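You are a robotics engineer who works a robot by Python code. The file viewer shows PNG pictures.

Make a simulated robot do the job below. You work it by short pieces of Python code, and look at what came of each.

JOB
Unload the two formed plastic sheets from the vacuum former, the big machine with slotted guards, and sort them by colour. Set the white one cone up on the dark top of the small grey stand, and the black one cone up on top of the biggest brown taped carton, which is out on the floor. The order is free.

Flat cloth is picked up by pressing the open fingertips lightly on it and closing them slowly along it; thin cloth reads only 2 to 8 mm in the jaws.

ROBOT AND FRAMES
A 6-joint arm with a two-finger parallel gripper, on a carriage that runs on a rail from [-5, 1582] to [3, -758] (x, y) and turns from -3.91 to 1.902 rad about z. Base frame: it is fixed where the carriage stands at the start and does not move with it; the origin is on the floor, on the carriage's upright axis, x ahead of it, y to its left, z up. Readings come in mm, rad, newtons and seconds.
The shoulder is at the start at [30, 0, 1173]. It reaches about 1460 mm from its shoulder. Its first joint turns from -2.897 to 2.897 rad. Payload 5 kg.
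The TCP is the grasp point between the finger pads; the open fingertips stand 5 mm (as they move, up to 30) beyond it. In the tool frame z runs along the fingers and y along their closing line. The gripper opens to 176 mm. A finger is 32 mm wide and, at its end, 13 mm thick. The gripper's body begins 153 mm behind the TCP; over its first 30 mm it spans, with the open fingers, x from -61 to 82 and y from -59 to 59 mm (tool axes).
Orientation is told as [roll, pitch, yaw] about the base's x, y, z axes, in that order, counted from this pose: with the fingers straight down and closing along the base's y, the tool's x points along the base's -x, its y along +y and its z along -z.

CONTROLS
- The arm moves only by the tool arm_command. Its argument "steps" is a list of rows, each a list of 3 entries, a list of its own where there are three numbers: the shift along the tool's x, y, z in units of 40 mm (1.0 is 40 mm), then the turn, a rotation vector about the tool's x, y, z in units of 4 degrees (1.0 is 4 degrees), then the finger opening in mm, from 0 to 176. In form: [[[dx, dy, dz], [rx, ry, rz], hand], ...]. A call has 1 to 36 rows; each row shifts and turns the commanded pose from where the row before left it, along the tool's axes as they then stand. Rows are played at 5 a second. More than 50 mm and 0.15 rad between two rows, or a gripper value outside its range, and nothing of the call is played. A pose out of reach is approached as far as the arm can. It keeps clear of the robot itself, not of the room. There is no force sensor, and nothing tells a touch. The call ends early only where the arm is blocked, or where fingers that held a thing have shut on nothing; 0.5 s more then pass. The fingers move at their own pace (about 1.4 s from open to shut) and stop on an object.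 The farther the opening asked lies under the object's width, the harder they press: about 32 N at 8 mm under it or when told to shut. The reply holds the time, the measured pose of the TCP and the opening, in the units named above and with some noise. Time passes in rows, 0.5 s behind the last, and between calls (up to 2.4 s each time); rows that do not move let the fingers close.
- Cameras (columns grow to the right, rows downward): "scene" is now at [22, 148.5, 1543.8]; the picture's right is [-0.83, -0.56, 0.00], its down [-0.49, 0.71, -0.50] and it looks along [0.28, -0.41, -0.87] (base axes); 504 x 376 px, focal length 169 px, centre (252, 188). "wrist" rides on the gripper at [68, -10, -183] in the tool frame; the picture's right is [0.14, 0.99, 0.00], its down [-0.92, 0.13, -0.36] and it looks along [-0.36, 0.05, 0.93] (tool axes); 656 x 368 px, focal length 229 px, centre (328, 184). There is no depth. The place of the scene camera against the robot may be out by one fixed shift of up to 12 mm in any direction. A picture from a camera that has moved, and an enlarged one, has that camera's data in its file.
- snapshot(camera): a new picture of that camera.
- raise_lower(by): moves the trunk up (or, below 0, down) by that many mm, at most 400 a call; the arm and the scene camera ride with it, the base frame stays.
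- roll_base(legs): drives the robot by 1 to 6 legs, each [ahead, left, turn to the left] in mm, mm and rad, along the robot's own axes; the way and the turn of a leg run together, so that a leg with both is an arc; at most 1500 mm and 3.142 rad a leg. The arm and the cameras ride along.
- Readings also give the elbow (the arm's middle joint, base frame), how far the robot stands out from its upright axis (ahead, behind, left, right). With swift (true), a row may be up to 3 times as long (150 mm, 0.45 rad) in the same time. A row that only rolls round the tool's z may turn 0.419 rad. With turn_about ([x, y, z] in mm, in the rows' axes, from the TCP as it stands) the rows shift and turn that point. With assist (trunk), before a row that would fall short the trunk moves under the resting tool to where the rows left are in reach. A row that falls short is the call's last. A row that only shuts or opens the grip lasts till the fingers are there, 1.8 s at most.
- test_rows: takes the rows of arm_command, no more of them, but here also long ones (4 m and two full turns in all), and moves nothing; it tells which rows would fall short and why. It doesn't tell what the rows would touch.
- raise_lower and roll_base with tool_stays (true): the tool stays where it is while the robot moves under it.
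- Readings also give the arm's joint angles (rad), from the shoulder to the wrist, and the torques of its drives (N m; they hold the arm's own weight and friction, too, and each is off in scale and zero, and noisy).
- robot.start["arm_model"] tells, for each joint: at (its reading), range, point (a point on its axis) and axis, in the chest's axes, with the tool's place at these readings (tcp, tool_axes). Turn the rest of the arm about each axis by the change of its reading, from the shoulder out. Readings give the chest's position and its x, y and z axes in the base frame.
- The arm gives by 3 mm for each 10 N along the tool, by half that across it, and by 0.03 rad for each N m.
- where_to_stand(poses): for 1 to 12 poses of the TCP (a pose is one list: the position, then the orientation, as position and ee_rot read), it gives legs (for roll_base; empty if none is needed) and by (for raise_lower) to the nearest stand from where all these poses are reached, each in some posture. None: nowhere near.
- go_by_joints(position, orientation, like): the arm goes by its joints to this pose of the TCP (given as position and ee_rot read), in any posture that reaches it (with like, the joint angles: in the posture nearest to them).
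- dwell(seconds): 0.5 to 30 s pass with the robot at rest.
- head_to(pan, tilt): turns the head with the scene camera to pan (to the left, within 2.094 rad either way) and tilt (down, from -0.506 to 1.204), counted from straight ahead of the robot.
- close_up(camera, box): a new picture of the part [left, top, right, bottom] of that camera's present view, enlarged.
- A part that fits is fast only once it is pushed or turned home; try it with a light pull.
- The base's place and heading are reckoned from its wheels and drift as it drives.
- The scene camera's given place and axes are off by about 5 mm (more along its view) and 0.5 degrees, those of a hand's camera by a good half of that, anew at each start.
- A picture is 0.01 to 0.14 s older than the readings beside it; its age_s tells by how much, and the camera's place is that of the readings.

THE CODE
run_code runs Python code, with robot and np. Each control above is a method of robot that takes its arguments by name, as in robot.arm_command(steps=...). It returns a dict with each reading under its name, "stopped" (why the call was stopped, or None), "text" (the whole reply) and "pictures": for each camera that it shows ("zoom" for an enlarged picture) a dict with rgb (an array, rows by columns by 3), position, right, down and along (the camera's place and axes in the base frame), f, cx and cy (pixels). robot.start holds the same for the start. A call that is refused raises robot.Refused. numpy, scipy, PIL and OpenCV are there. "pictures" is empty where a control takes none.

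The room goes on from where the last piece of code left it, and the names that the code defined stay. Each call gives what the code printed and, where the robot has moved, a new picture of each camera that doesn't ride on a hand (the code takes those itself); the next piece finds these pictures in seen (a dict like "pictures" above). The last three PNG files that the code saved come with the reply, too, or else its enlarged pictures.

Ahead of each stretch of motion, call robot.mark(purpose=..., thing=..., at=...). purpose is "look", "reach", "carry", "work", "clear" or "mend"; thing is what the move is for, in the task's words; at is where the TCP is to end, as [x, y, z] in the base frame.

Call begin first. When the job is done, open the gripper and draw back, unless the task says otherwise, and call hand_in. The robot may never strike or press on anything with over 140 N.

Request:
begin()

```text
The code runs in /workdir/runs/start0.
t: 0.0
position: [565.7, -503.1, 1115.7]
ee_rot: [0.0, 0.001, 0.001]
finger_gap: 176.2
joint angles: [0.754, 0.497, 0.0, 1.787, 0.0, 0.859, -0.754]
joint torques: [1.53, -55.82, -6.31, -15.43, -0.05, 0.32, 0.66]
elbow: [283.9, -238.7, 1720.6]
trunk travel left (down, up): [-140.0, 210.0]
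robot x, y, heading: [-0.9, -0.5, -0.0]
stands out: [637.0, 247.0, 1813.0, 988.0]
chest position: [-0.4, 0.3, 1171.7]
chest axes: [[1.0, 0.0, 0.0], [0.0, 1.0, 0.0], [0.0, 0.0, 1.0]]
head pan, tilt: [-0.972, 1.047]
at 0 s; pictures: scene
```

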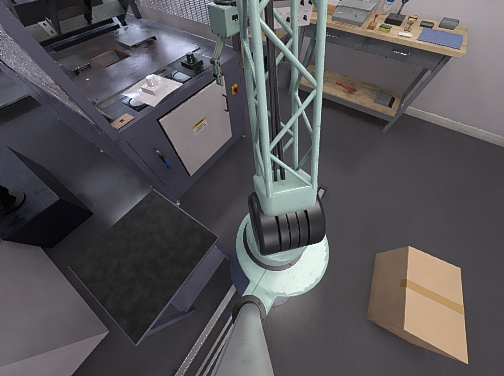

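```python
import json
s=robot.start
for k,v in s.items():
    if k=='pictures':
        for c,p in v.items():
            print(c,{a:(b if a!='rgb' else b.shape) for a,b in p.items()})
    elif k!='text': print(k,v)
r=robot.close_up(camera='scene',box=[90,30,240,142])
print(r['text'])
r=robot.snapshot(camera='wrist')
print(r['text'])
from PIL import Image
Image.fromarray(r['pictures']['wrist']['rgb']).save('w.png')
z=robot.close_up(camera='scene',box=[90,30,240,142])['pictures']['zoom']
Image.fromarray(z['rgb']).save('z.png')
print({a:(b if a!='rgb' else b.shape) for a,b in z.items()})
z=robot.close_up(camera='scene',box=[0,0,504,376])['pictures']['zoom']
Image.fromarray(z['rgb']).save('z2.png')
print({a:(b if a!='rgb' else b.shape) for a,b in z.items()})
```

```text
stopped None
t 0.0
position [565.7, -503.1, 1115.7]
ee_rot [0.0, 0.001, 0.001]
finger_gap 176.2
joint angles [0.754, 0.497, 0.0, 1.787, 0.0, 0.859, -0.754]
joint torques [1.53, -55.82, -6.31, -15.43, -0.05, 0.32, 0.66]
elbow [283.9, -238.7, 1720.6]
trunk travel left (down, up) [-140.0, 210.0]
robot x, y, heading [-0.9, -0.5, -0.0]
stands out [637.0, 247.0, 1813.0, 988.0]
chest position [-0.4, 0.3, 1171.7]
chest axes [[1.0, 0.0, 0.0], [0.0, 1.0, 0.0], [0.0, 0.0, 1.0]]
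head pan, tilt [-0.972, 1.047]
scene {'position': array([  22. ,  148.5, 1543.8]), 'right': array([-0.8258, -0.564 ,  0.    ]), 'down': array([-0.4882,  0.7148, -0.5007]), 'along': array([ 0.2824, -0.4135, -0.8656]), 'f': 168.9, 'cx': 252.0, 'cy': 188.0, 'age_s': 0.044, 'rgb': (376, 504, 3)}
wrist {'position': array([ 498.1, -512.6, 1299.7]), 'right': array([-1.382e-01,  9.904e-01,  5.000e-04]), 'down': array([0.9231, 0.1286, 0.3625]), 'along': array([ 0.3589,  0.0506, -0.932 ]), 'f': 228.8, 'cx': 328.0, 'cy': 184.0, 'age_s': 0.038, 'rgb': (368, 656, 3)}
arm_model {'at': [0.75416, 0.49655, 0.0, 1.78669, 0.0, 0.85853, -0.75416], 'range': [[-2.86234, 2.86234], [-1.46608, 2.05949], [0.0, 0.0], [0.03491, 2.56563], [-2.86234, 2.86234], [-2.00713, 2.00713], [-3.00197, 3.00197]], 'point': [[30.0, 0.0, -178.0], [30.0, 0.0, 0.0], [97.7, -63.6, 171.3], [284.4, -239.0, 549.7], [388.9, -337.1, 485.4], [565.3, -502.9, 276.3], [565.3, -502.9, 206.3]], 'axis': [[0.0, 0.0, -1.0], [0.6847, 0.7288, 0.0], [0.0, 0.0, 0.0], [0.6847, 0.7288, 0.0], [0.5516, -0.5182, -0.6536], [0.6847, 0.7289, -0.0001], [-0.0001, 0.0, -1.0]], 'slides': [False, False, False, False, False, False, False], 'tcp': [565.3, -502.9, -56.7], 'tool_axes': [[-1.0, 0.0, 0.0001], [0.0, 1.0, 0.0], [-0.0001, 0.0, -1.0]]}
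3.36 times; it has an f, cx and cy of its own
taken
{'position': array([  22. ,  148.5, 1543.8]), 'right': array([-0.8258, -0.564 ,  0.    ]), 'down': array([-0.4882,  0.7148, -0.5007]), 'along': array([ 0.2824, -0.4135, -0.8656]), 'f': 567.0, 'cx': 544.1, 'cy': 530.4, 'age_s': 0.044, 'rgb': (376, 504, 3)}
{'position': array([  22. ,  148.5, 1543.8]), 'right': array([-0.8258, -0.564 ,  0.    ]), 'down': array([-0.4882,  0.7148, -0.5007]), 'along': array([ 0.2824, -0.4135, -0.8656]), 'f': 168.9, 'cx': 252.0, 'cy': 188.0, 'age_s': 0.044, 'rgb': (376, 504, 3)}
at 0 s; pictures: w.png, z.png, z2.png
```

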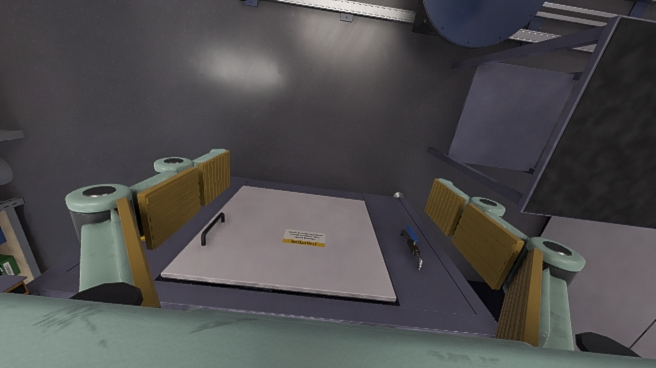

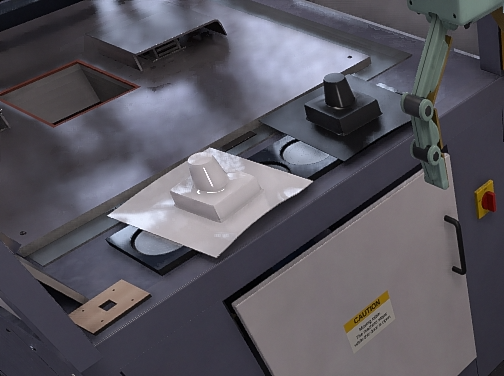

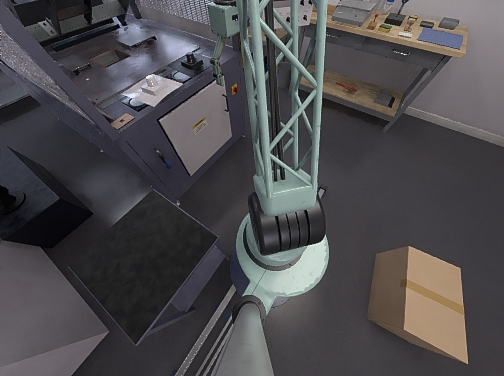

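```python
import cv2
def sv(p,name,scale=2):
    im=p['rgb']
    if scale!=1: im=cv2.resize(im,None,fx=scale,fy=scale,interpolation=cv2.INTER_CUBIC)
    Image.fromarray(im).save(name)
def zoom(cam,box,name=None,scale=2):
    z=robot.close_up(camera=cam,box=box)['pictures']['zoom']
    if name: sv(z,name,scale)
    return z
def ray(p,u,v):
    d=np.array(p['along'])+(u-p['cx'])/p['f']*np.array(p['right'])+(v-p['cy'])/p['f']*np.array(p['down'])
    return np.array(p['position']),d/np.linalg.norm(d)
def atz(p,u,v,z):
    o,d=ray(p,u,v); return o+d*(z-o[2])/d[2]
def proj(p,X):
    q=np.array(X,float)-np.array(p['position'])
    a=q@np.array(p['along'])
    return np.array([p['cx']+p['f']*(q@np.array(p['right']))/a,p['cy']+p['f']*(q@np.array(p['down']))/a]).T
def tri(*obs):
    A=np.zeros((3,3));b=np.zeros(3);rs=[]
    for p,u,v in obs:
        o,d=ray(p,u,v);M=np.eye(3)-np.outer(d,d);A+=M;b+=M@o;rs.append((o,M))
    X=np.linalg.solve(A,b)
    return X.round(1),[round(float(np.linalg.norm(M@(X-o))),1) for o,M in rs]
np.set_printoptions(suppress=True,precision=3)
S0=s['pictures']['scene'];W0=s['pictures']['wrist']
zw=zoom('scene',[115,60,199,123],'a.png')
zb=zoom('scene',[155,30,239,93],'b.png')
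zc=zoom('scene',[330,235,504,365],'c.png')
```

```text
at 0 s; pictures: a.png, b.png, c.png
```

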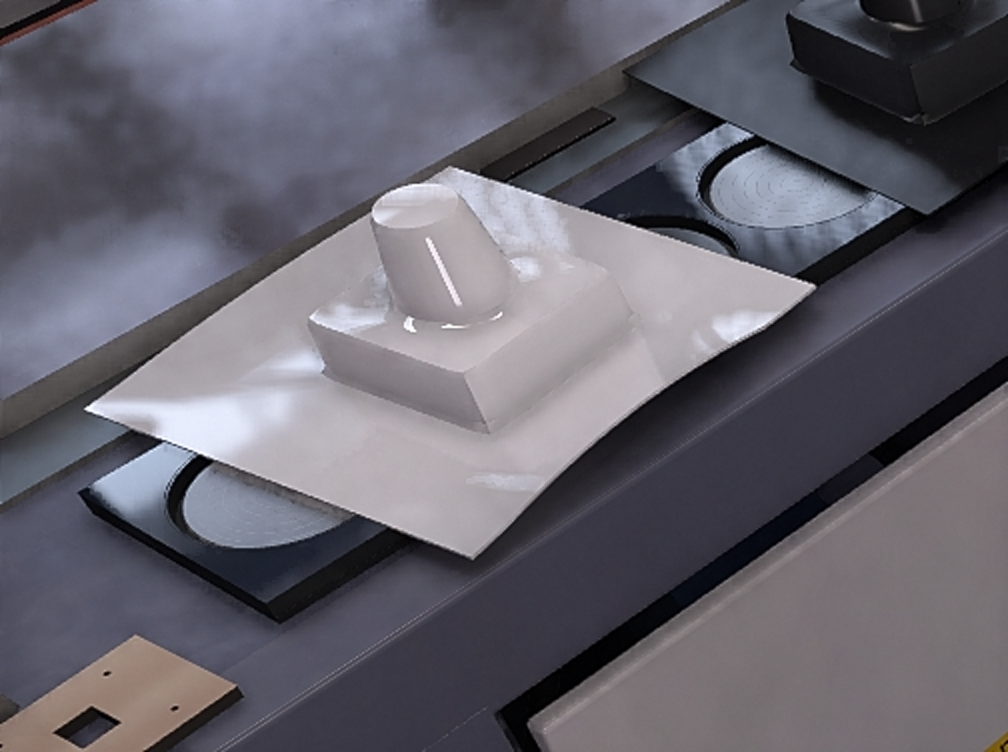

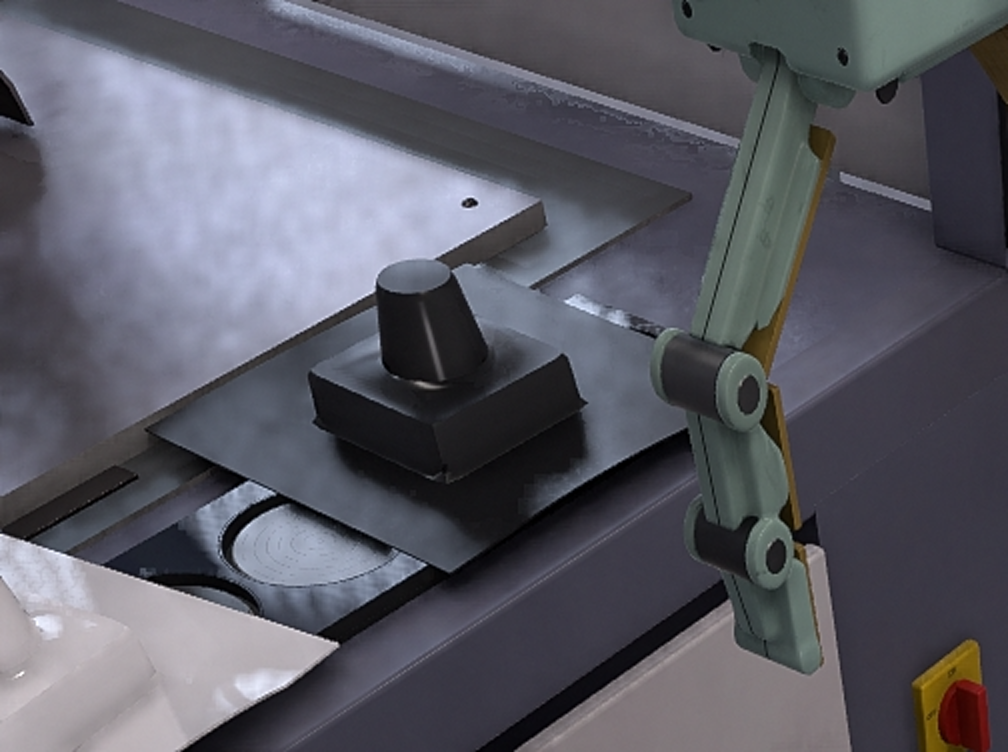

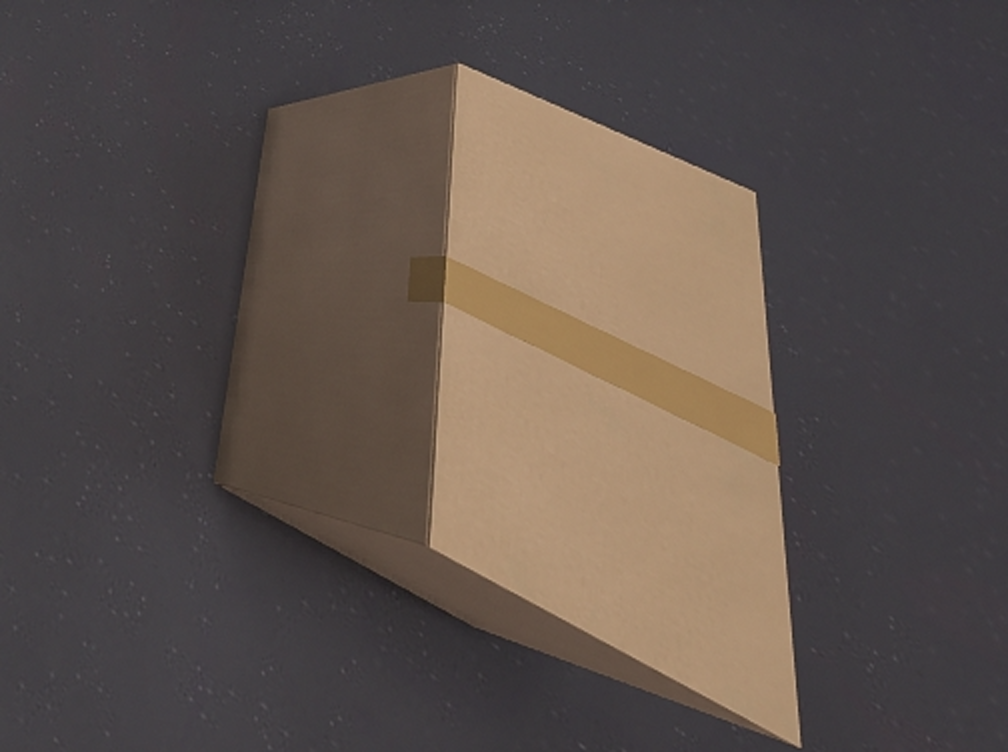

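```python
def vert(p,b,t,z0=0):
    B=atz(p,*b,z0); o,d=ray(p,*t)
    k=((B-o)[:2]@d[:2])/(d[:2]@d[:2]); T=o+k*d
    return B.round(0),T.round(0)
h=lambda u,v:(u/2,v/2)
print(vert(zc,h(269,109),h(457,63)));print(vert(zc,h(216,483),h(428,546)));print(vert(zc,h(474,626),h(802,747)))
zs=zoom('scene',[50,180,250,360],'a.png')
zws=zoom('wrist',[410,0,656,240],'b.png')
zf=zoom('scene',[0,0,260,200],'c.png')
print(zs['rgb'].shape,zws['rgb'].shape,zf['rgb'].shape)
```

```text
(array([-728., -652.,    0.]), array([-730., -650.,  347.]))
(array([-789., -154.,    0.]), array([-789., -152.,  343.]))
(array([-1081.,  -189.,     0.]), array([-1081.,  -187.,   352.]))
(376, 504, 3) (368, 656, 3) (376, 504, 3)
at 0 s; pictures: a.png, b.png, c.png
```

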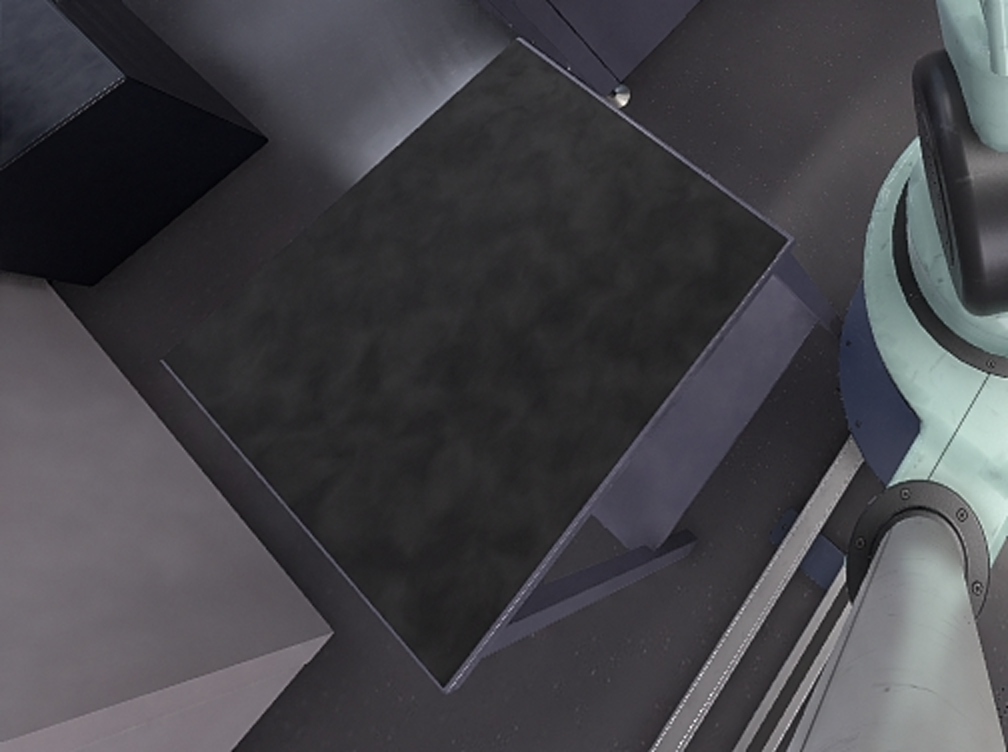

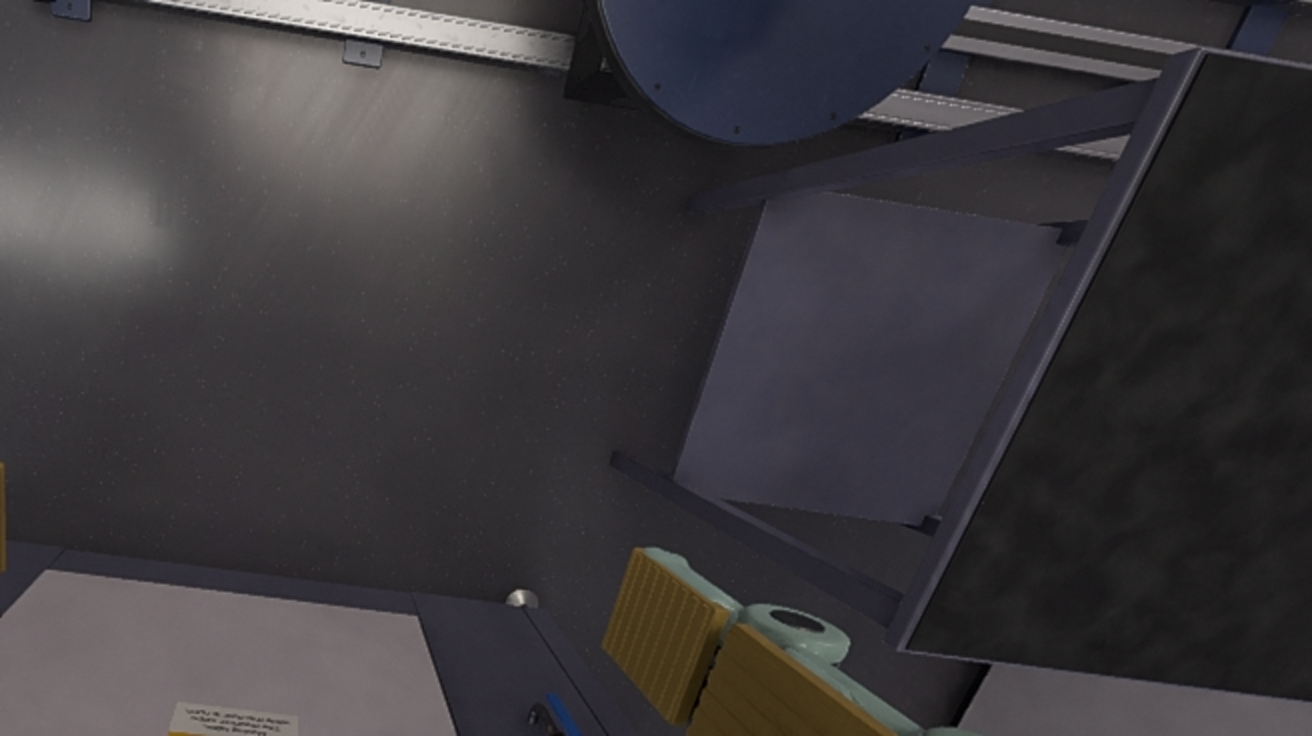

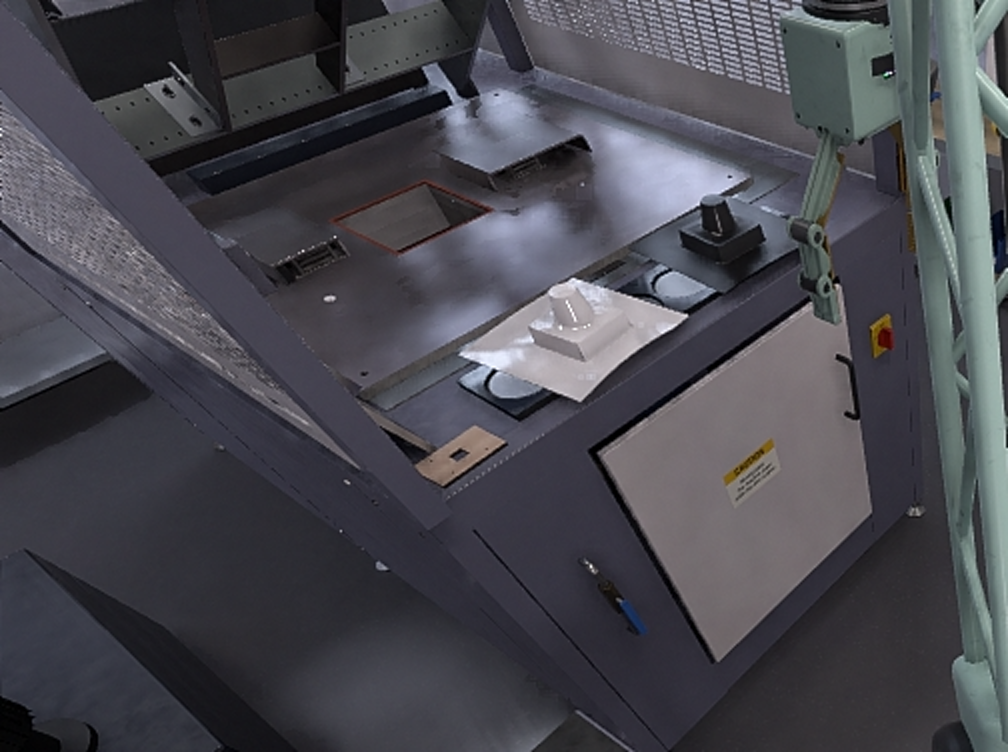

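```python
print('stand',tri((zs,*h(793,239)),(zws,*h(1198,47))),tri((zs,*h(518,37)),(zws,*h(897,650))))
print('foot',tri((zs,*h(620,96)),(zws,*h(521,602))))
print('door',tri((zf,*h(596,451)),(W0,396,300)),tri((zf,*h(716,660)),(W0,364,200)),tri((zf,*h(871,513)),(W0,243,186)))
robot.mark(purpose='look',thing='vacuum former',at=[566,-503,1116])
r=robot.head_to(pan=-0.75,tilt=0.25)
print(r['text'])
S1=r['pictures']['scene']
sv(S1,'a.png')
```

```text
stand (array([262.5,  69.9, 726.8]), [2.7, 2.7]) (array([731.8,  71.7, 728.4]), [4.9, 4.9])
foot (array([1000.3,  -19.6,   58.7]), [4.0, 4.0])
door (array([ 988.7, -257.8,  846.3]), [10.1, 10.1]) (array([ 970.8, -259. ,  257.9]), [11.3, 11.3]) (array([ 966.3, -860.8,  269.8]), [5.0, 5.0])
t: 1.5
position: [565.7, -503.1, 1115.6]
ee_rot: [0.0, 0.001, 0.001]
finger_gap: 176.2
joint angles: [0.754, 0.497, 0.0, 1.787, 0.0, 0.859, -0.754]
joint torques: [1.32, -59.21, -4.54, -13.52, 0.09, 0.21, 0.61]
elbow: [283.9, -238.7, 1720.6]
trunk travel left (down, up): [-140.0, 210.0]
robot x, y, heading: [-0.9, -0.5, -0.0]
stands out: [637.0, 247.0, 1813.0, 988.0]
chest position: [-0.4, 0.3, 1171.6]
chest axes: [[1.0, 0.0, 0.0], [0.0, 1.0, 0.0], [0.0, 0.0, 1.0]]
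head pan, tilt: [-0.75, 0.253]
Traceback (most recent call last):
  File "code4", line 8, in <module>
    S1=r['pictures']['scene']
       ~~~~~~~~~~~~~^^^^^^^^^
KeyError: 'scene'
at 2 s; pictures: scene
```

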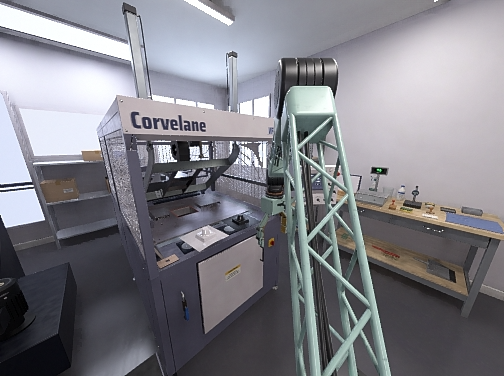

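```python
S1=seen['scene'];print({a:(b if a!='rgb' else b.shape) for a,b in S1.items()})
z1=zoom('scene',[90,85,350,280],'a.png')
z1s=zoom('scene',[175,200,259,263],'b.png')
z1c=zoom('scene',[20,130,140,220],'c.png')
```

```text
{'position': array([  59.3,  136. , 1620.5]), 'right': array([-0.682, -0.731,  0.   ]), 'down': array([-0.182,  0.17 , -0.968]), 'along': array([ 0.708, -0.661, -0.25 ]), 'f': 168.9, 'cx': 252.0, 'cy': 188.0, 'age_s': 0.04, 'rgb': (376, 504, 3)}
at 2 s; pictures: a.png, b.png, c.png
```

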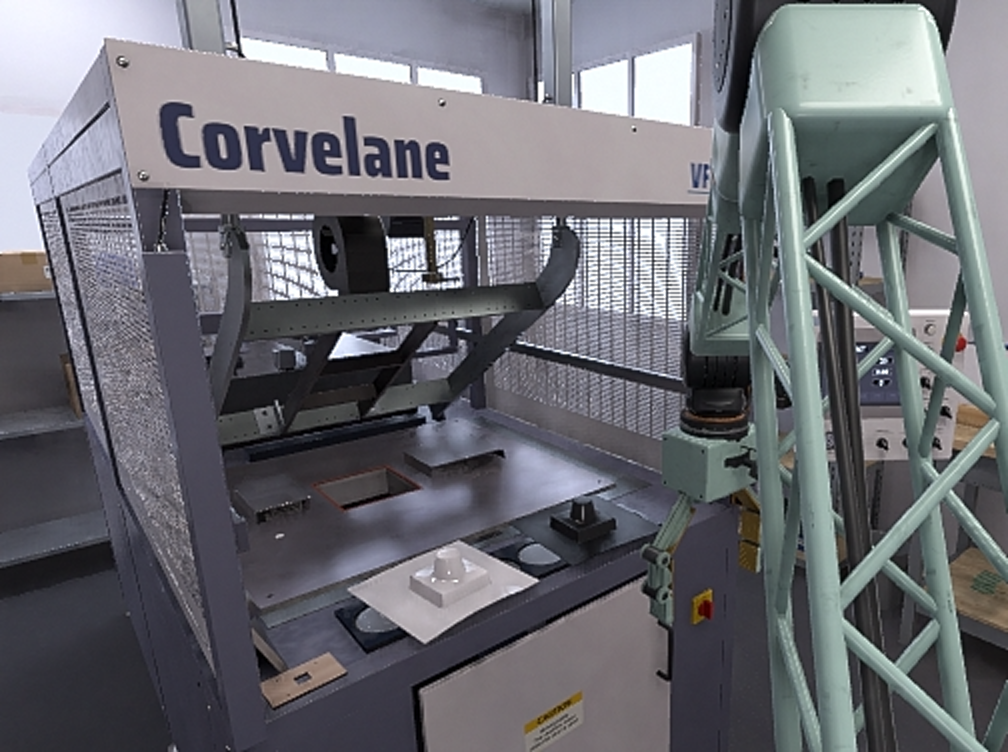

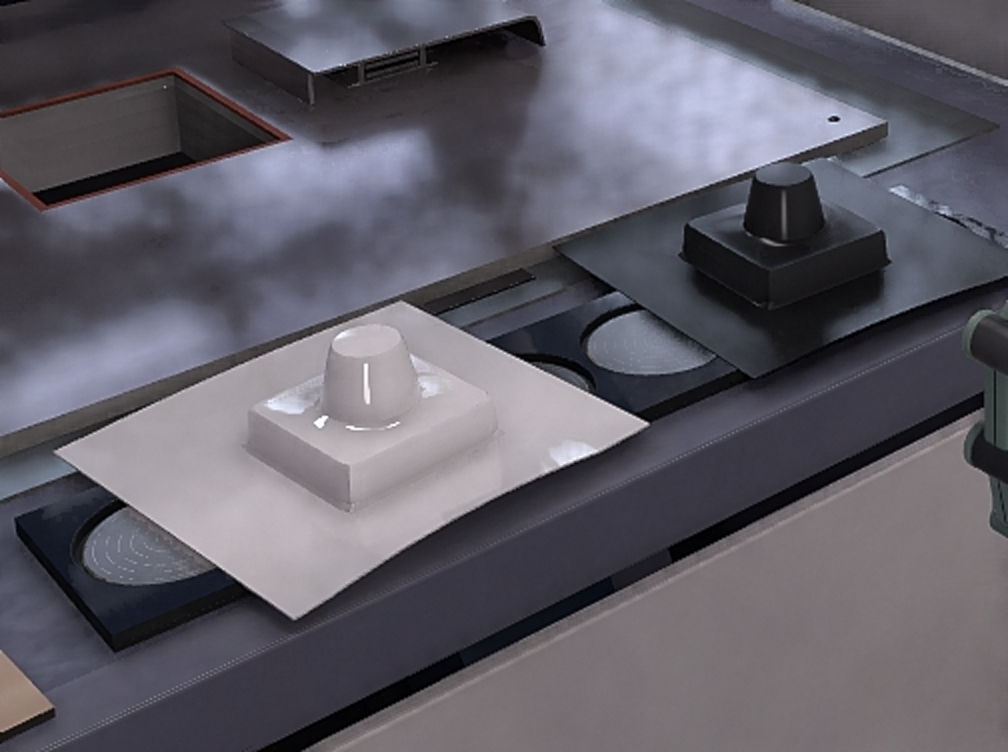

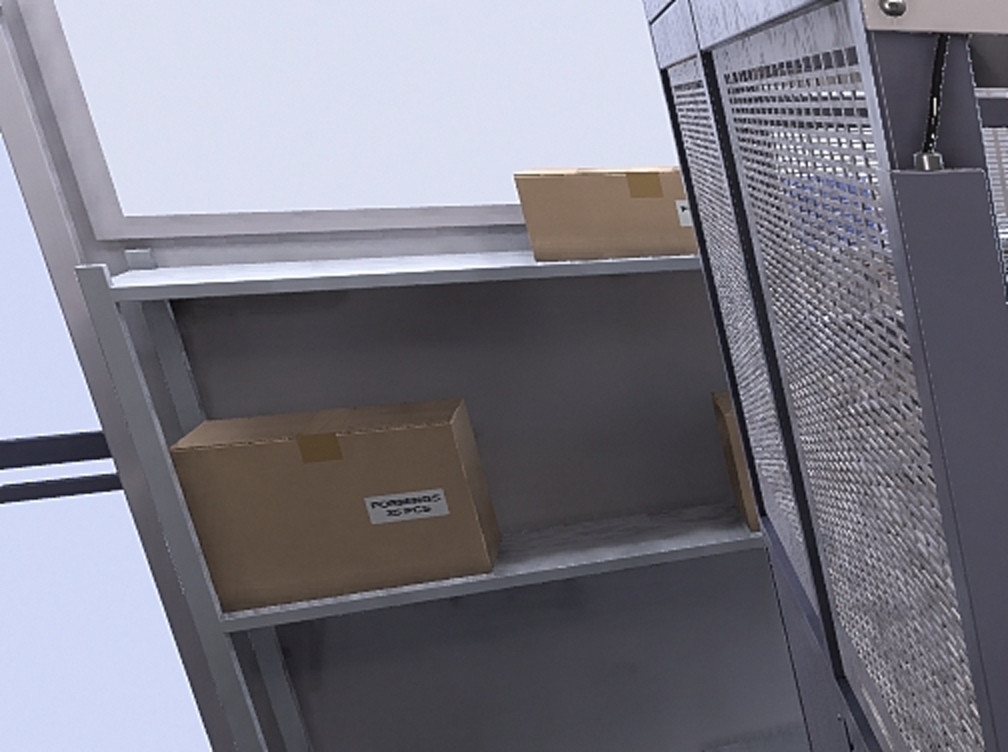

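```python
def atx(p,u,v,x):
    o,d=ray(p,u,v); return (o+d*(x-o[0])/d[0]).round(0)
for n,uv in dict(hdrBL=(131,189),hdrBR=(700,204),hdrTL=(105,39),postL=(184,254),postLb=(265,715),ledge=(480,625),ledgeR=(690,520),door=(420,688)).items():
    print(n,atx(z1,*h(*uv),985))
print('ledge',atx(zf,*h(445,497),990),atx(zf,*h(900,197),990),atx(zf,*h(877,192),1040))
P=dict(wNL=((473,558),(296,619)),wNR=((816,287),(649,424)),wFL=((85,408),(54,453)),wFR=((449,166),(401,301)),wtop=((415,205),(366,341)),wbox=((490,432),(352,511)))
for n,(a,b) in P.items(): print(n,tri((zw,*h(*a)),(z1s,*h(*b))))
P=dict(bNL=((448,573),(754,378)),bFL=((146,430),(553,248)),bFR=((474,263),(831,157)),btop=((414,276),(783,175)),bbox=((447,481),(770,308)),hole=((470,203),(834,119)))
for n,(a,b) in P.items(): print(n,tri((zb,*h(*a)),(z1s,*h(*b))))
```

```text
hdrBL [ 985.   22. 1664.]
hdrBR [ 985. -934. 1671.]
hdrTL [ 985.   21. 1814.]
postL [ 985.  -17. 1592.]
postLb [985. -22. 951.]
ledge [ 985. -369.  938.]
ledgeR [ 985. -928.  962.]
door [ 985. -250.  872.]
ledge [990. -31. 926.] [  990. -1094.   934.] [ 1040. -1081.   936.]
wNL (array([1097.8, -316.6,  868.3]), [1.5, 1.5])
wNR (array([1140.5, -607.9,  866.2]), [1.6, 1.6])
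wFL (array([1368.4, -274.7,  879.5]), [2.2, 2.2])
wFR (array([1421.1, -566.9,  872.9]), [1.9, 1.9])
wtop (array([1244.5, -447.9,  949.3]), [2.0, 2.0])
wbox (array([1180. , -396.8,  869.1]), [1.5, 1.5])
bNL (array([1130.6, -694.9,  873.7]), [0.8, 0.8])
bFL (array([1417.6, -707.4,  874.7]), [1.7, 1.7])
bFR (array([ 1409.1, -1006.9,   873.2]), [0.0, 0.0])
btop (array([1258.7, -829.9,  955.2]), [1.6, 1.6])
bbox (array([1209.2, -773.9,  873.7]), [1.2, 1.2])
hole (array([ 1469.7, -1065. ,   878. ]), [1.8, 1.8])
at 2 s; pictures: none, as the robot has not moved
```

```python
for z in (915,945):
    print(z,[atz(zw,*h(*a),z).round(0) for a in [(473,558),(816,287),(85,408),(449,166)]],atz(zw,*h(415,205),z+78).round(0))
    print(z,[atz(zb,*h(*a),z).round(0) for a in [(448,573),(146,430),(474,263)]],atz(zb,*h(414,276),z+78).round(0))
print('stand',[atz(zs,*h(*a),728).round(0) for a in [(793,239),(518,37),(161,361),(447,693)]])
print('carton',[atz(zc,*h(*a),347).round(0) for a in [(457,63),(428,546),(802,747),(756,192)]])
for p in (0,-0.15,-0.26):
    print(p,robot.where_to_stand(poses=[[1130,-390,1010,0,p,0],[1145,-745,1010,0,p,0],[1130,-390,1090,0,p,0],[1145,-745,1090,0,p,0],[497,330,810,0,p,1.0]])['text'])
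```

```text
915 [array([1023., -286.,  915.]), array([1059., -555.,  915.]), array([1295., -254.,  915.]), array([1333., -524.,  915.])] [1154. -406.  993.]
915 [array([1062., -644.,  915.]), array([1333., -657.,  915.]), array([1323., -935.,  915.])] [1179. -769.  993.]
945 [array([ 975., -265.,  945.]), array([1010., -521.,  945.]), array([1235., -235.,  945.]), array([1270., -492.,  945.])] [1092. -376. 1023.]
945 [array([1012., -606.,  945.]), array([1270., -619.,  945.]), array([1261., -883.,  945.])] [1116. -719. 1023.]
stand [array([265.,  71., 728.]), array([738.,  73., 728.]), array([732., 545., 728.]), array([262., 541., 728.])]
carton [array([-730., -650.,  347.]), array([-787., -151.,  347.]), array([-1086.,  -188.,   347.]), array([-1029.,  -687.,   347.])]
0 legs: None
by: None
-0.15 legs: None
by: None
-0.26 legs: [[1.8, -521.7, 0.0]]
by: 100.0
at 2 s; pictures: scene
```

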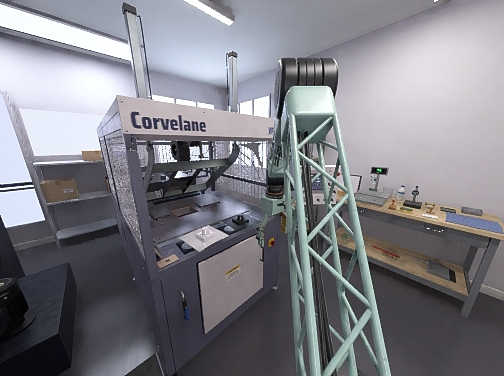

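```python
robot.mark(purpose='reach',thing='white formed plastic sheet',at=[1130,-390,1010])
r=robot.roll_base(legs=[[1.4,-400,0]],tool_stays=True)
print(r['text'])
S2=robot.snapshot(camera='scene')['pictures']['scene']
print({a:(b if a!='rgb' else b.shape) for a,b in S2.items()})
u,v=proj(S2,[1130,-400,950]);print(u,v)
z2w=zoom('scene',[int(u-55),int(v-41),int(u+55),min(376,int(v+41))],'a.png')
sv(S2,'b.png')
```

```text
t: 10.0
position: [564.7, -505.5, 1115.7]
ee_rot: [0.0, 0.001, -0.001]
finger_gap: 176.2
joint angles: [0.19, 0.265, 0.0, 2.199, -0.002, 0.675, -0.188]
joint torques: [0.78, -39.84, -6.56, -10.51, -0.27, 0.51, 0.54]
elbow: [239.0, -440.8, 1790.5]
trunk travel left (down, up): [-140.0, 210.0]
robot x, y, heading: [2.8, -403.8, -0.002]
stands out: [628.0, 247.0, 2214.0, 587.0]
chest position: [1.1, -401.6, 1172.6]
chest axes: [[1.0, -0.0023, 0.0], [0.0023, 1.0, -0.0001], [0.0, 0.0001, 1.0]]
head pan, tilt: [-0.75, 0.251]
{'position': array([  60.9, -265.2, 1620.5]), 'right': array([-0.684, -0.73 ,  0.   ]), 'down': array([-0.182,  0.171, -0.968]), 'along': array([ 0.707, -0.662, -0.249]), 'f': 168.9, 'cx': 252.0, 'cy': 188.0, 'age_s': 0.047, 'rgb': (376, 504, 3)}
146.3632019857871 260.0462705734694
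at 10 s; pictures: scene, a.png, b.png
```

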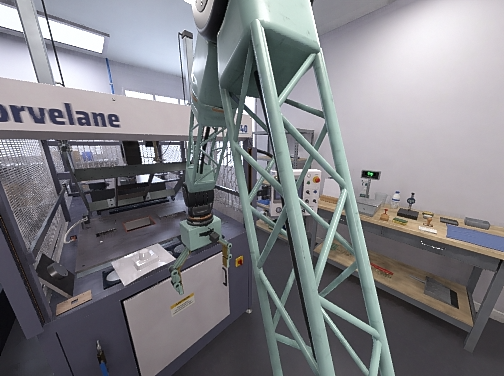

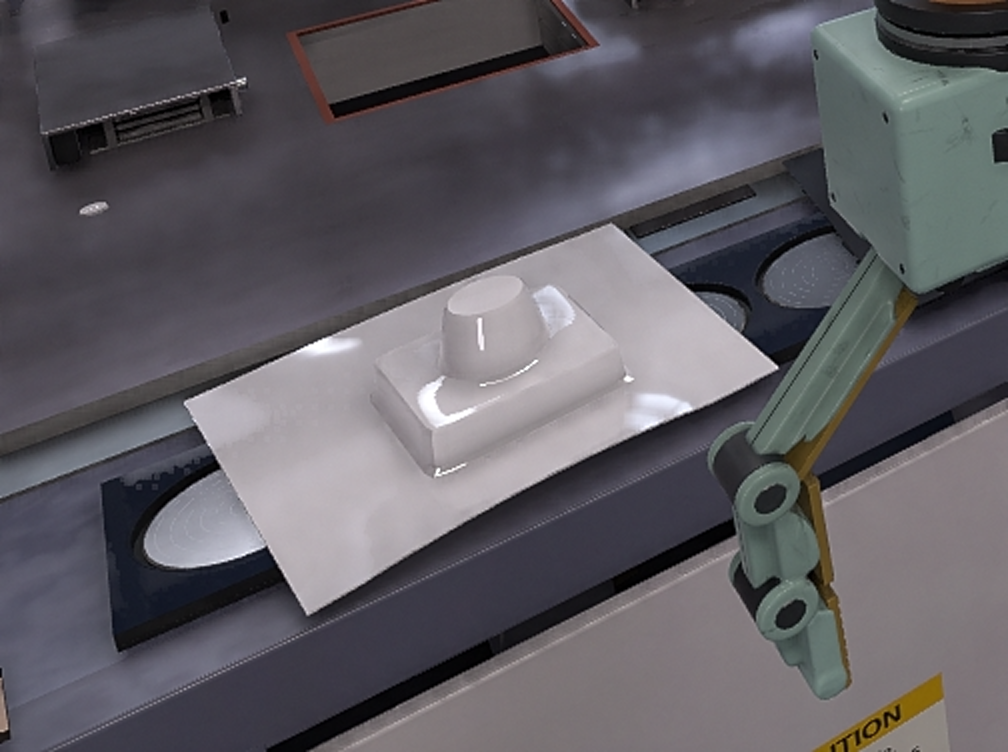

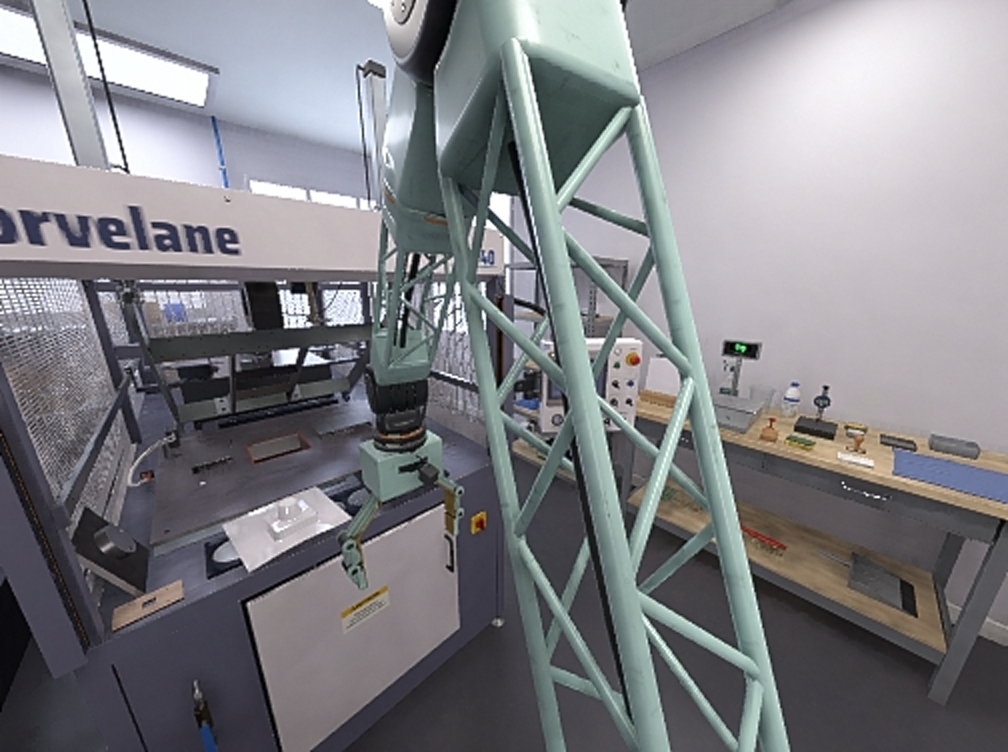

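```python
P=dict(wNL=((473,558),(296,619),(308,615)),wNR=((816,287),(649,424),(779,369)),wFL=((85,408),(54,453),(184,402)),wFR=((449,166),(401,301),(611,224)),wtop=((415,205),(366,341),(485,296)),wbox=((490,432),(352,511),(435,476)),wboxT=((464,373),(348,465),(433,429)),wboxR=((635,320),(498,433),(628,379)),wboxF=((323,372),(246,447),(371,398)),wboxFT=((308,320),(249,410),(376,362)),plate=((279,622),(115,651),(119,651)),plateT=((271,603),(113,635),(116,634)),bFL=((623,70),(553,248),(783,160)))
for n,(a,b,c) in P.items(): print(n,tri((z1s,*h(*b)),(z2w,*h(*c))),tri((zw,*h(*a)),(z1s,*h(*b)),(z2w,*h(*c))))
print('estop',tri((z1,*h(962,343)),(S2,*h(634,359))))
print('panel corner',tri((z1,*h(951,458)),(S2,*h(634,429))))
print('hdr screw',tri((z1,*h(442,102)),(S2,*h(227,199))))
print('clamp bar L',tri((z1,*h(249,305)),(S2,*h(149,339))))
print('horn L',tri((z1,*h(230,235)),(S2,*h(127,296))))
print('bottle',tri((S1,402,187),(S2,*h(795,385))),'bench foot',atz(S2,*h(937,703),0),atz(S0,385,130,0))
z2f=zoom('scene',[30,120,230,270],'a.png')
z2p=zoom('scene',[230,130,400,260],'b.png')
```

```text
wNL (array([1008.1, -276.2,  932.7]), [0.8, 0.8]) (array([1008.2, -277.1,  929.8]), [4.8, 3.1, 1.8])
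wNR (array([1042.9, -539.5,  933. ]), [1.4, 1.4]) (array([1043. , -540.8,  930.1]), [4.7, 3.7, 1.2])
wFL (array([1273.6, -242.9,  933.1]), [0.4, 0.4]) (array([1271.2, -243.7,  931.9]), [4.9, 2.9, 2.0])
wFR (array([1305.8, -505.8,  935.3]), [1.1, 1.1]) (array([1304.9, -506.6,  933.2]), [4.7, 3.4, 1.4])
wtop (array([1146.5, -397.8, 1004. ]), [1.1, 1.1]) (array([1145.2, -398.6, 1002.1]), [4.7, 3.4, 1.4])
wbox (array([1081.6, -348.7,  934.4]), [0.9, 0.9]) (array([1081.8, -349.7,  931.4]), [4.8, 3.2, 1.7])
wboxT (array([1091.4, -353. ,  959.6]), [0.6, 0.6]) (array([1089.2, -353.9,  957.7]), [5.8, 3.5, 2.3])
wboxR (array([1101.3, -462. ,  932.8]), [1.1, 1.1]) (array([1101.3, -463.1,  929.9]), [4.9, 3.5, 1.5])
wboxF (array([1190.3, -332.6,  936.5]), [1.1, 1.1]) (array([1191.1, -333.5,  933.7]), [3.9, 3.0, 1.1])
wboxFT (array([1196.1, -339.3,  957.3]), [1.3, 1.3]) (array([1193.3, -339.9,  956.6]), [4.5, 3.6, 1.0])
plate (array([1066.9, -197.8,  919.7]), [1.0, 1.0]) (array([1066. , -198.7,  917.5]), [5.0, 3.4, 1.6])
plateT (array([1068.7, -198.3,  929. ]), [0.7, 0.7]) (array([1065.6, -199.3,  927.8]), [6.0, 3.7, 2.3])
bFL (array([1309.6, -638.5,  934.6]), [0.3, 0.3]) (array([1308.4, -639.3,  932.6]), [4.9, 2.2, 2.7])
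estop (array([  622.8, -1449.4,  1368. ]), [3.0, 3.0])
panel corner (array([  667.8, -1606.3,  1032.8]), [0.2, 0.2])
hdr screw (array([1002.4, -371.2, 1800.1]), [1.5, 1.5])
clamp bar L (array([1445.4, -183. , 1482.7]), [0.3, 0.3])
horn L (array([1425.8, -164.5, 1606.3]), [4.1, 4.1])
bottle (array([  303.5, -3007.2,  1034.7]), [2.9, 2.9]) bench foot [ -412.106 -2220.997     0.   ] [ -423.623 -2306.502     0.   ]
at 10 s; pictures: a.png, b.png
```

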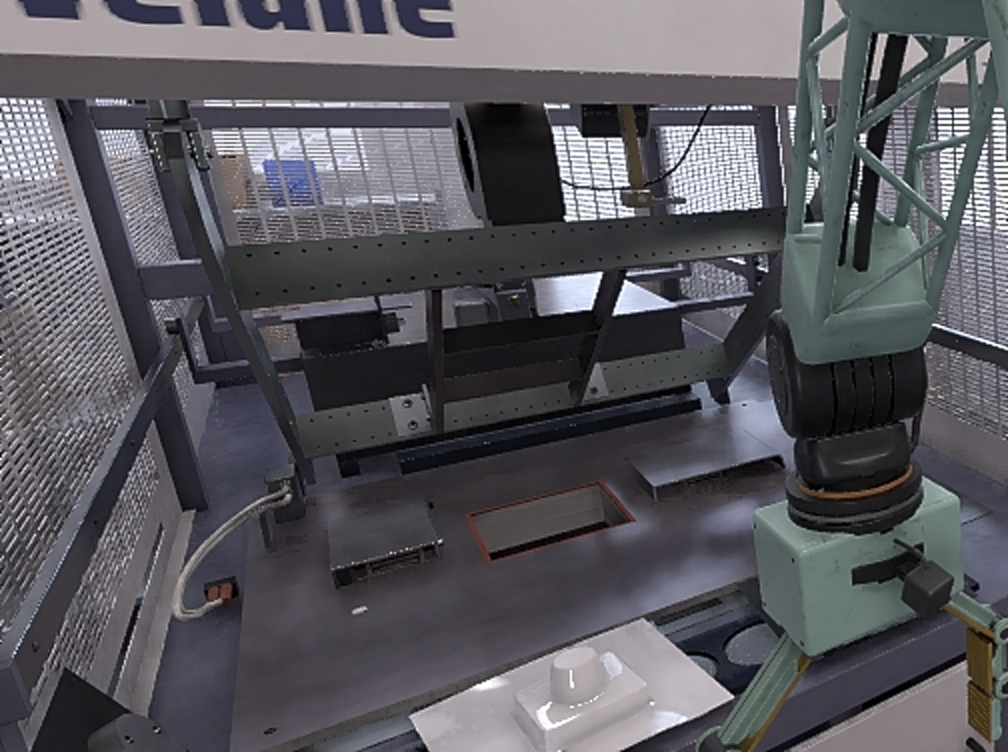

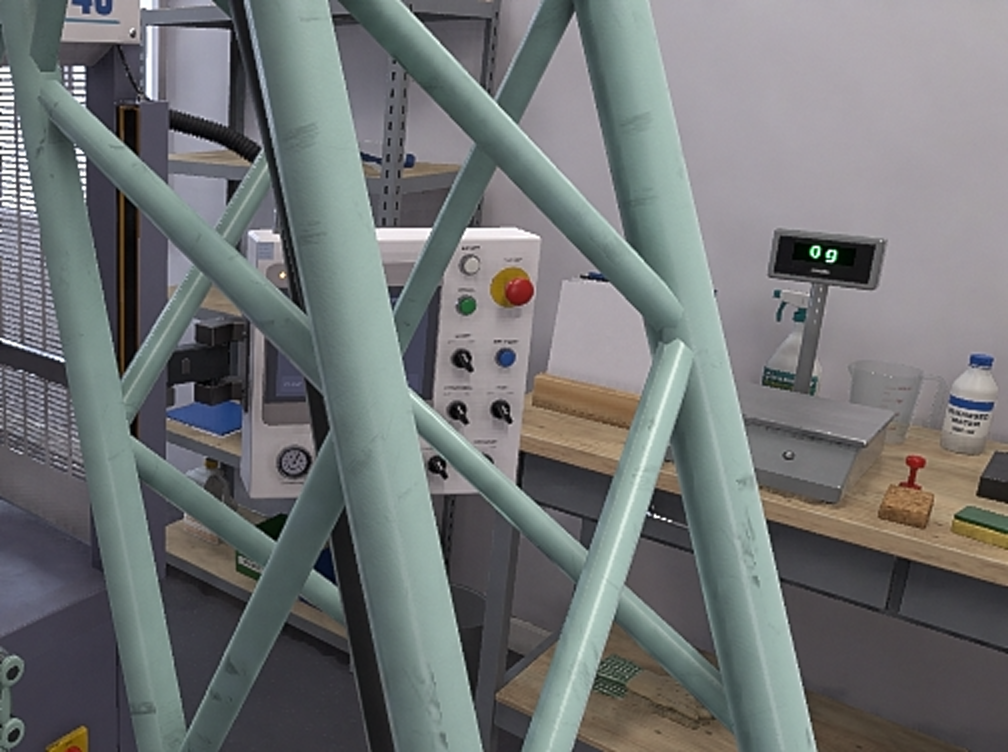

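```python
from scipy.spatial.transform import Rotation as Rot
from scipy.interpolate import CubicSpline, PchipInterpolator
R0=np.diag([-1.,1,-1])
def RM(e): return Rot.from_euler('xyz',e).as_matrix()@R0
cur=r
def brief(r):
    print({k:r.get(k) for k in ['t','stopped','position','ee_rot','finger_gap','joint angles','joint torques','elbow','chest position','robot x, y, heading']})
def plan(wps,g0,g1=None,vmax=44.,wmax=0.11,acc=12.,start=None,vend=None):
    # wps: [x,y,z,roll,pitch,yaw]; a smooth path through them, from the present pose
    st=np.r_[cur['position'],cur['ee_rot']] if start is None else np.array(start,float)
    W=np.vstack([st]+[np.array(w,float) for w in wps])
    k=vmax/wmax
    seg=lambda A:np.maximum(np.linalg.norm(np.diff(A[:,:3],axis=0),axis=1),k*np.linalg.norm(np.diff(A[:,3:],axis=0),axis=1))
    t=np.r_[0,np.cumsum(seg(W))]
    D=PchipInterpolator(t,W)(np.linspace(0,t[-1],2000))
    sl=np.r_[0,np.cumsum(seg(D))];L=sl[-1]
    sm=(sl[1:]+sl[:-1])/2
    v=np.minimum(vmax,np.minimum(np.sqrt(2*acc*sm),np.sqrt(2*(vend or acc)*(L-sm))))
    T=np.r_[0,np.cumsum(np.diff(sl)/v)];n=int(np.ceil(T[-1]))
    ts=np.linspace(0,T[-1],n+1)
    Q=np.array([np.interp(ts,T,D[:,i]) for i in range(6)]).T
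    rows=[];g1=g0 if g1 is None else g1
    for i in range(n):
        Ra,Rb=RM(Q[i,3:]),RM(Q[i+1,3:])
        d=Ra.T@(Q[i+1,:3]-Q[i,:3])/40
        w=np.degrees(Rot.from_matrix(Ra.T@Rb).as_rotvec())/4
        rows.append([d.tolist(),w.tolist(),float(g0+(g1-g0)*min(1,(i+1)/(0.6*n)))])
    return rows,Q
def play(rows):
    global cur
    for i in range(0,len(rows),36):
        cur=robot.arm_command(steps=rows[i:i+36]);brief(cur)
        if cur['stopped']: break
    return cur
rows,Q=plan([[1120,-398,1106,0,-0.25,0]],176,105)
print(len(rows)); tr=robot.test_rows(steps=rows);print(tr['text'],[k for k in tr])
```

```text
17
every row is in reach ['stopped', 'text', 'every row is in reach', 'pictures']
at 10 s; pictures: scene
```

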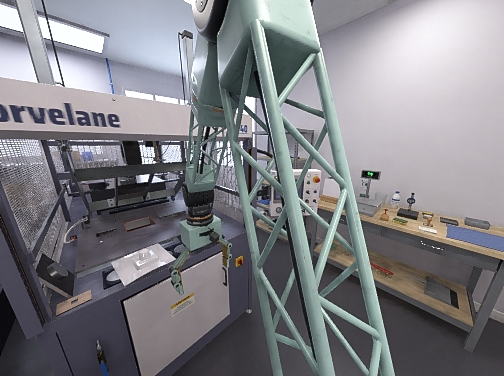

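```python
robot.mark(purpose='reach',thing='white formed plastic sheet',at=[1141,-398,998])
robot.head_to(pan=0.25,tilt=0.65)
play(rows)
W1=robot.snapshot(camera='wrist')['pictures']['wrist'];sv(W1,'a.png')
S3=robot.snapshot(camera='scene')['pictures']['scene']
def zat(cam,X,half,name):
    p=robot.snapshot(camera=cam)['pictures'][cam];H,Wd=p['rgb'].shape[:2]
    u,v=proj(p,X);hh=half*H/Wd
    u=min(max(u,half),Wd-half);v=min(max(v,hh),H-hh)
    return zoom(cam,[int(u-half),int(v-hh),int(u+half),int(v+hh)],name)
z3=zat('scene',[1140,-398,1020],50,'b.png')
zw1=zat('wrist',[1147,-398,970],110,'c.png')
```

```text
{'t': 15.4, 'stopped': None, 'position': [1119.7, -398.2, 1108.9], 'ee_rot': [0.0, -0.242, -0.004], 'finger_gap': 104.0, 'joint angles': [-0.005, 0.925, 0.0, 0.946, 0.0, 1.026, 0.005], 'joint torques': [1.71, -81.12, -6.78, -17.84, -0.32, 0.02, 0.19], 'elbow': [575.4, -401.3, 1529.6], 'chest position': [1.0, -401.7, 1172.6], 'robot x, y, heading': [2.8, -403.8, -0.002]}
at 15 s; pictures: scene, a.png, b.png, c.png
```

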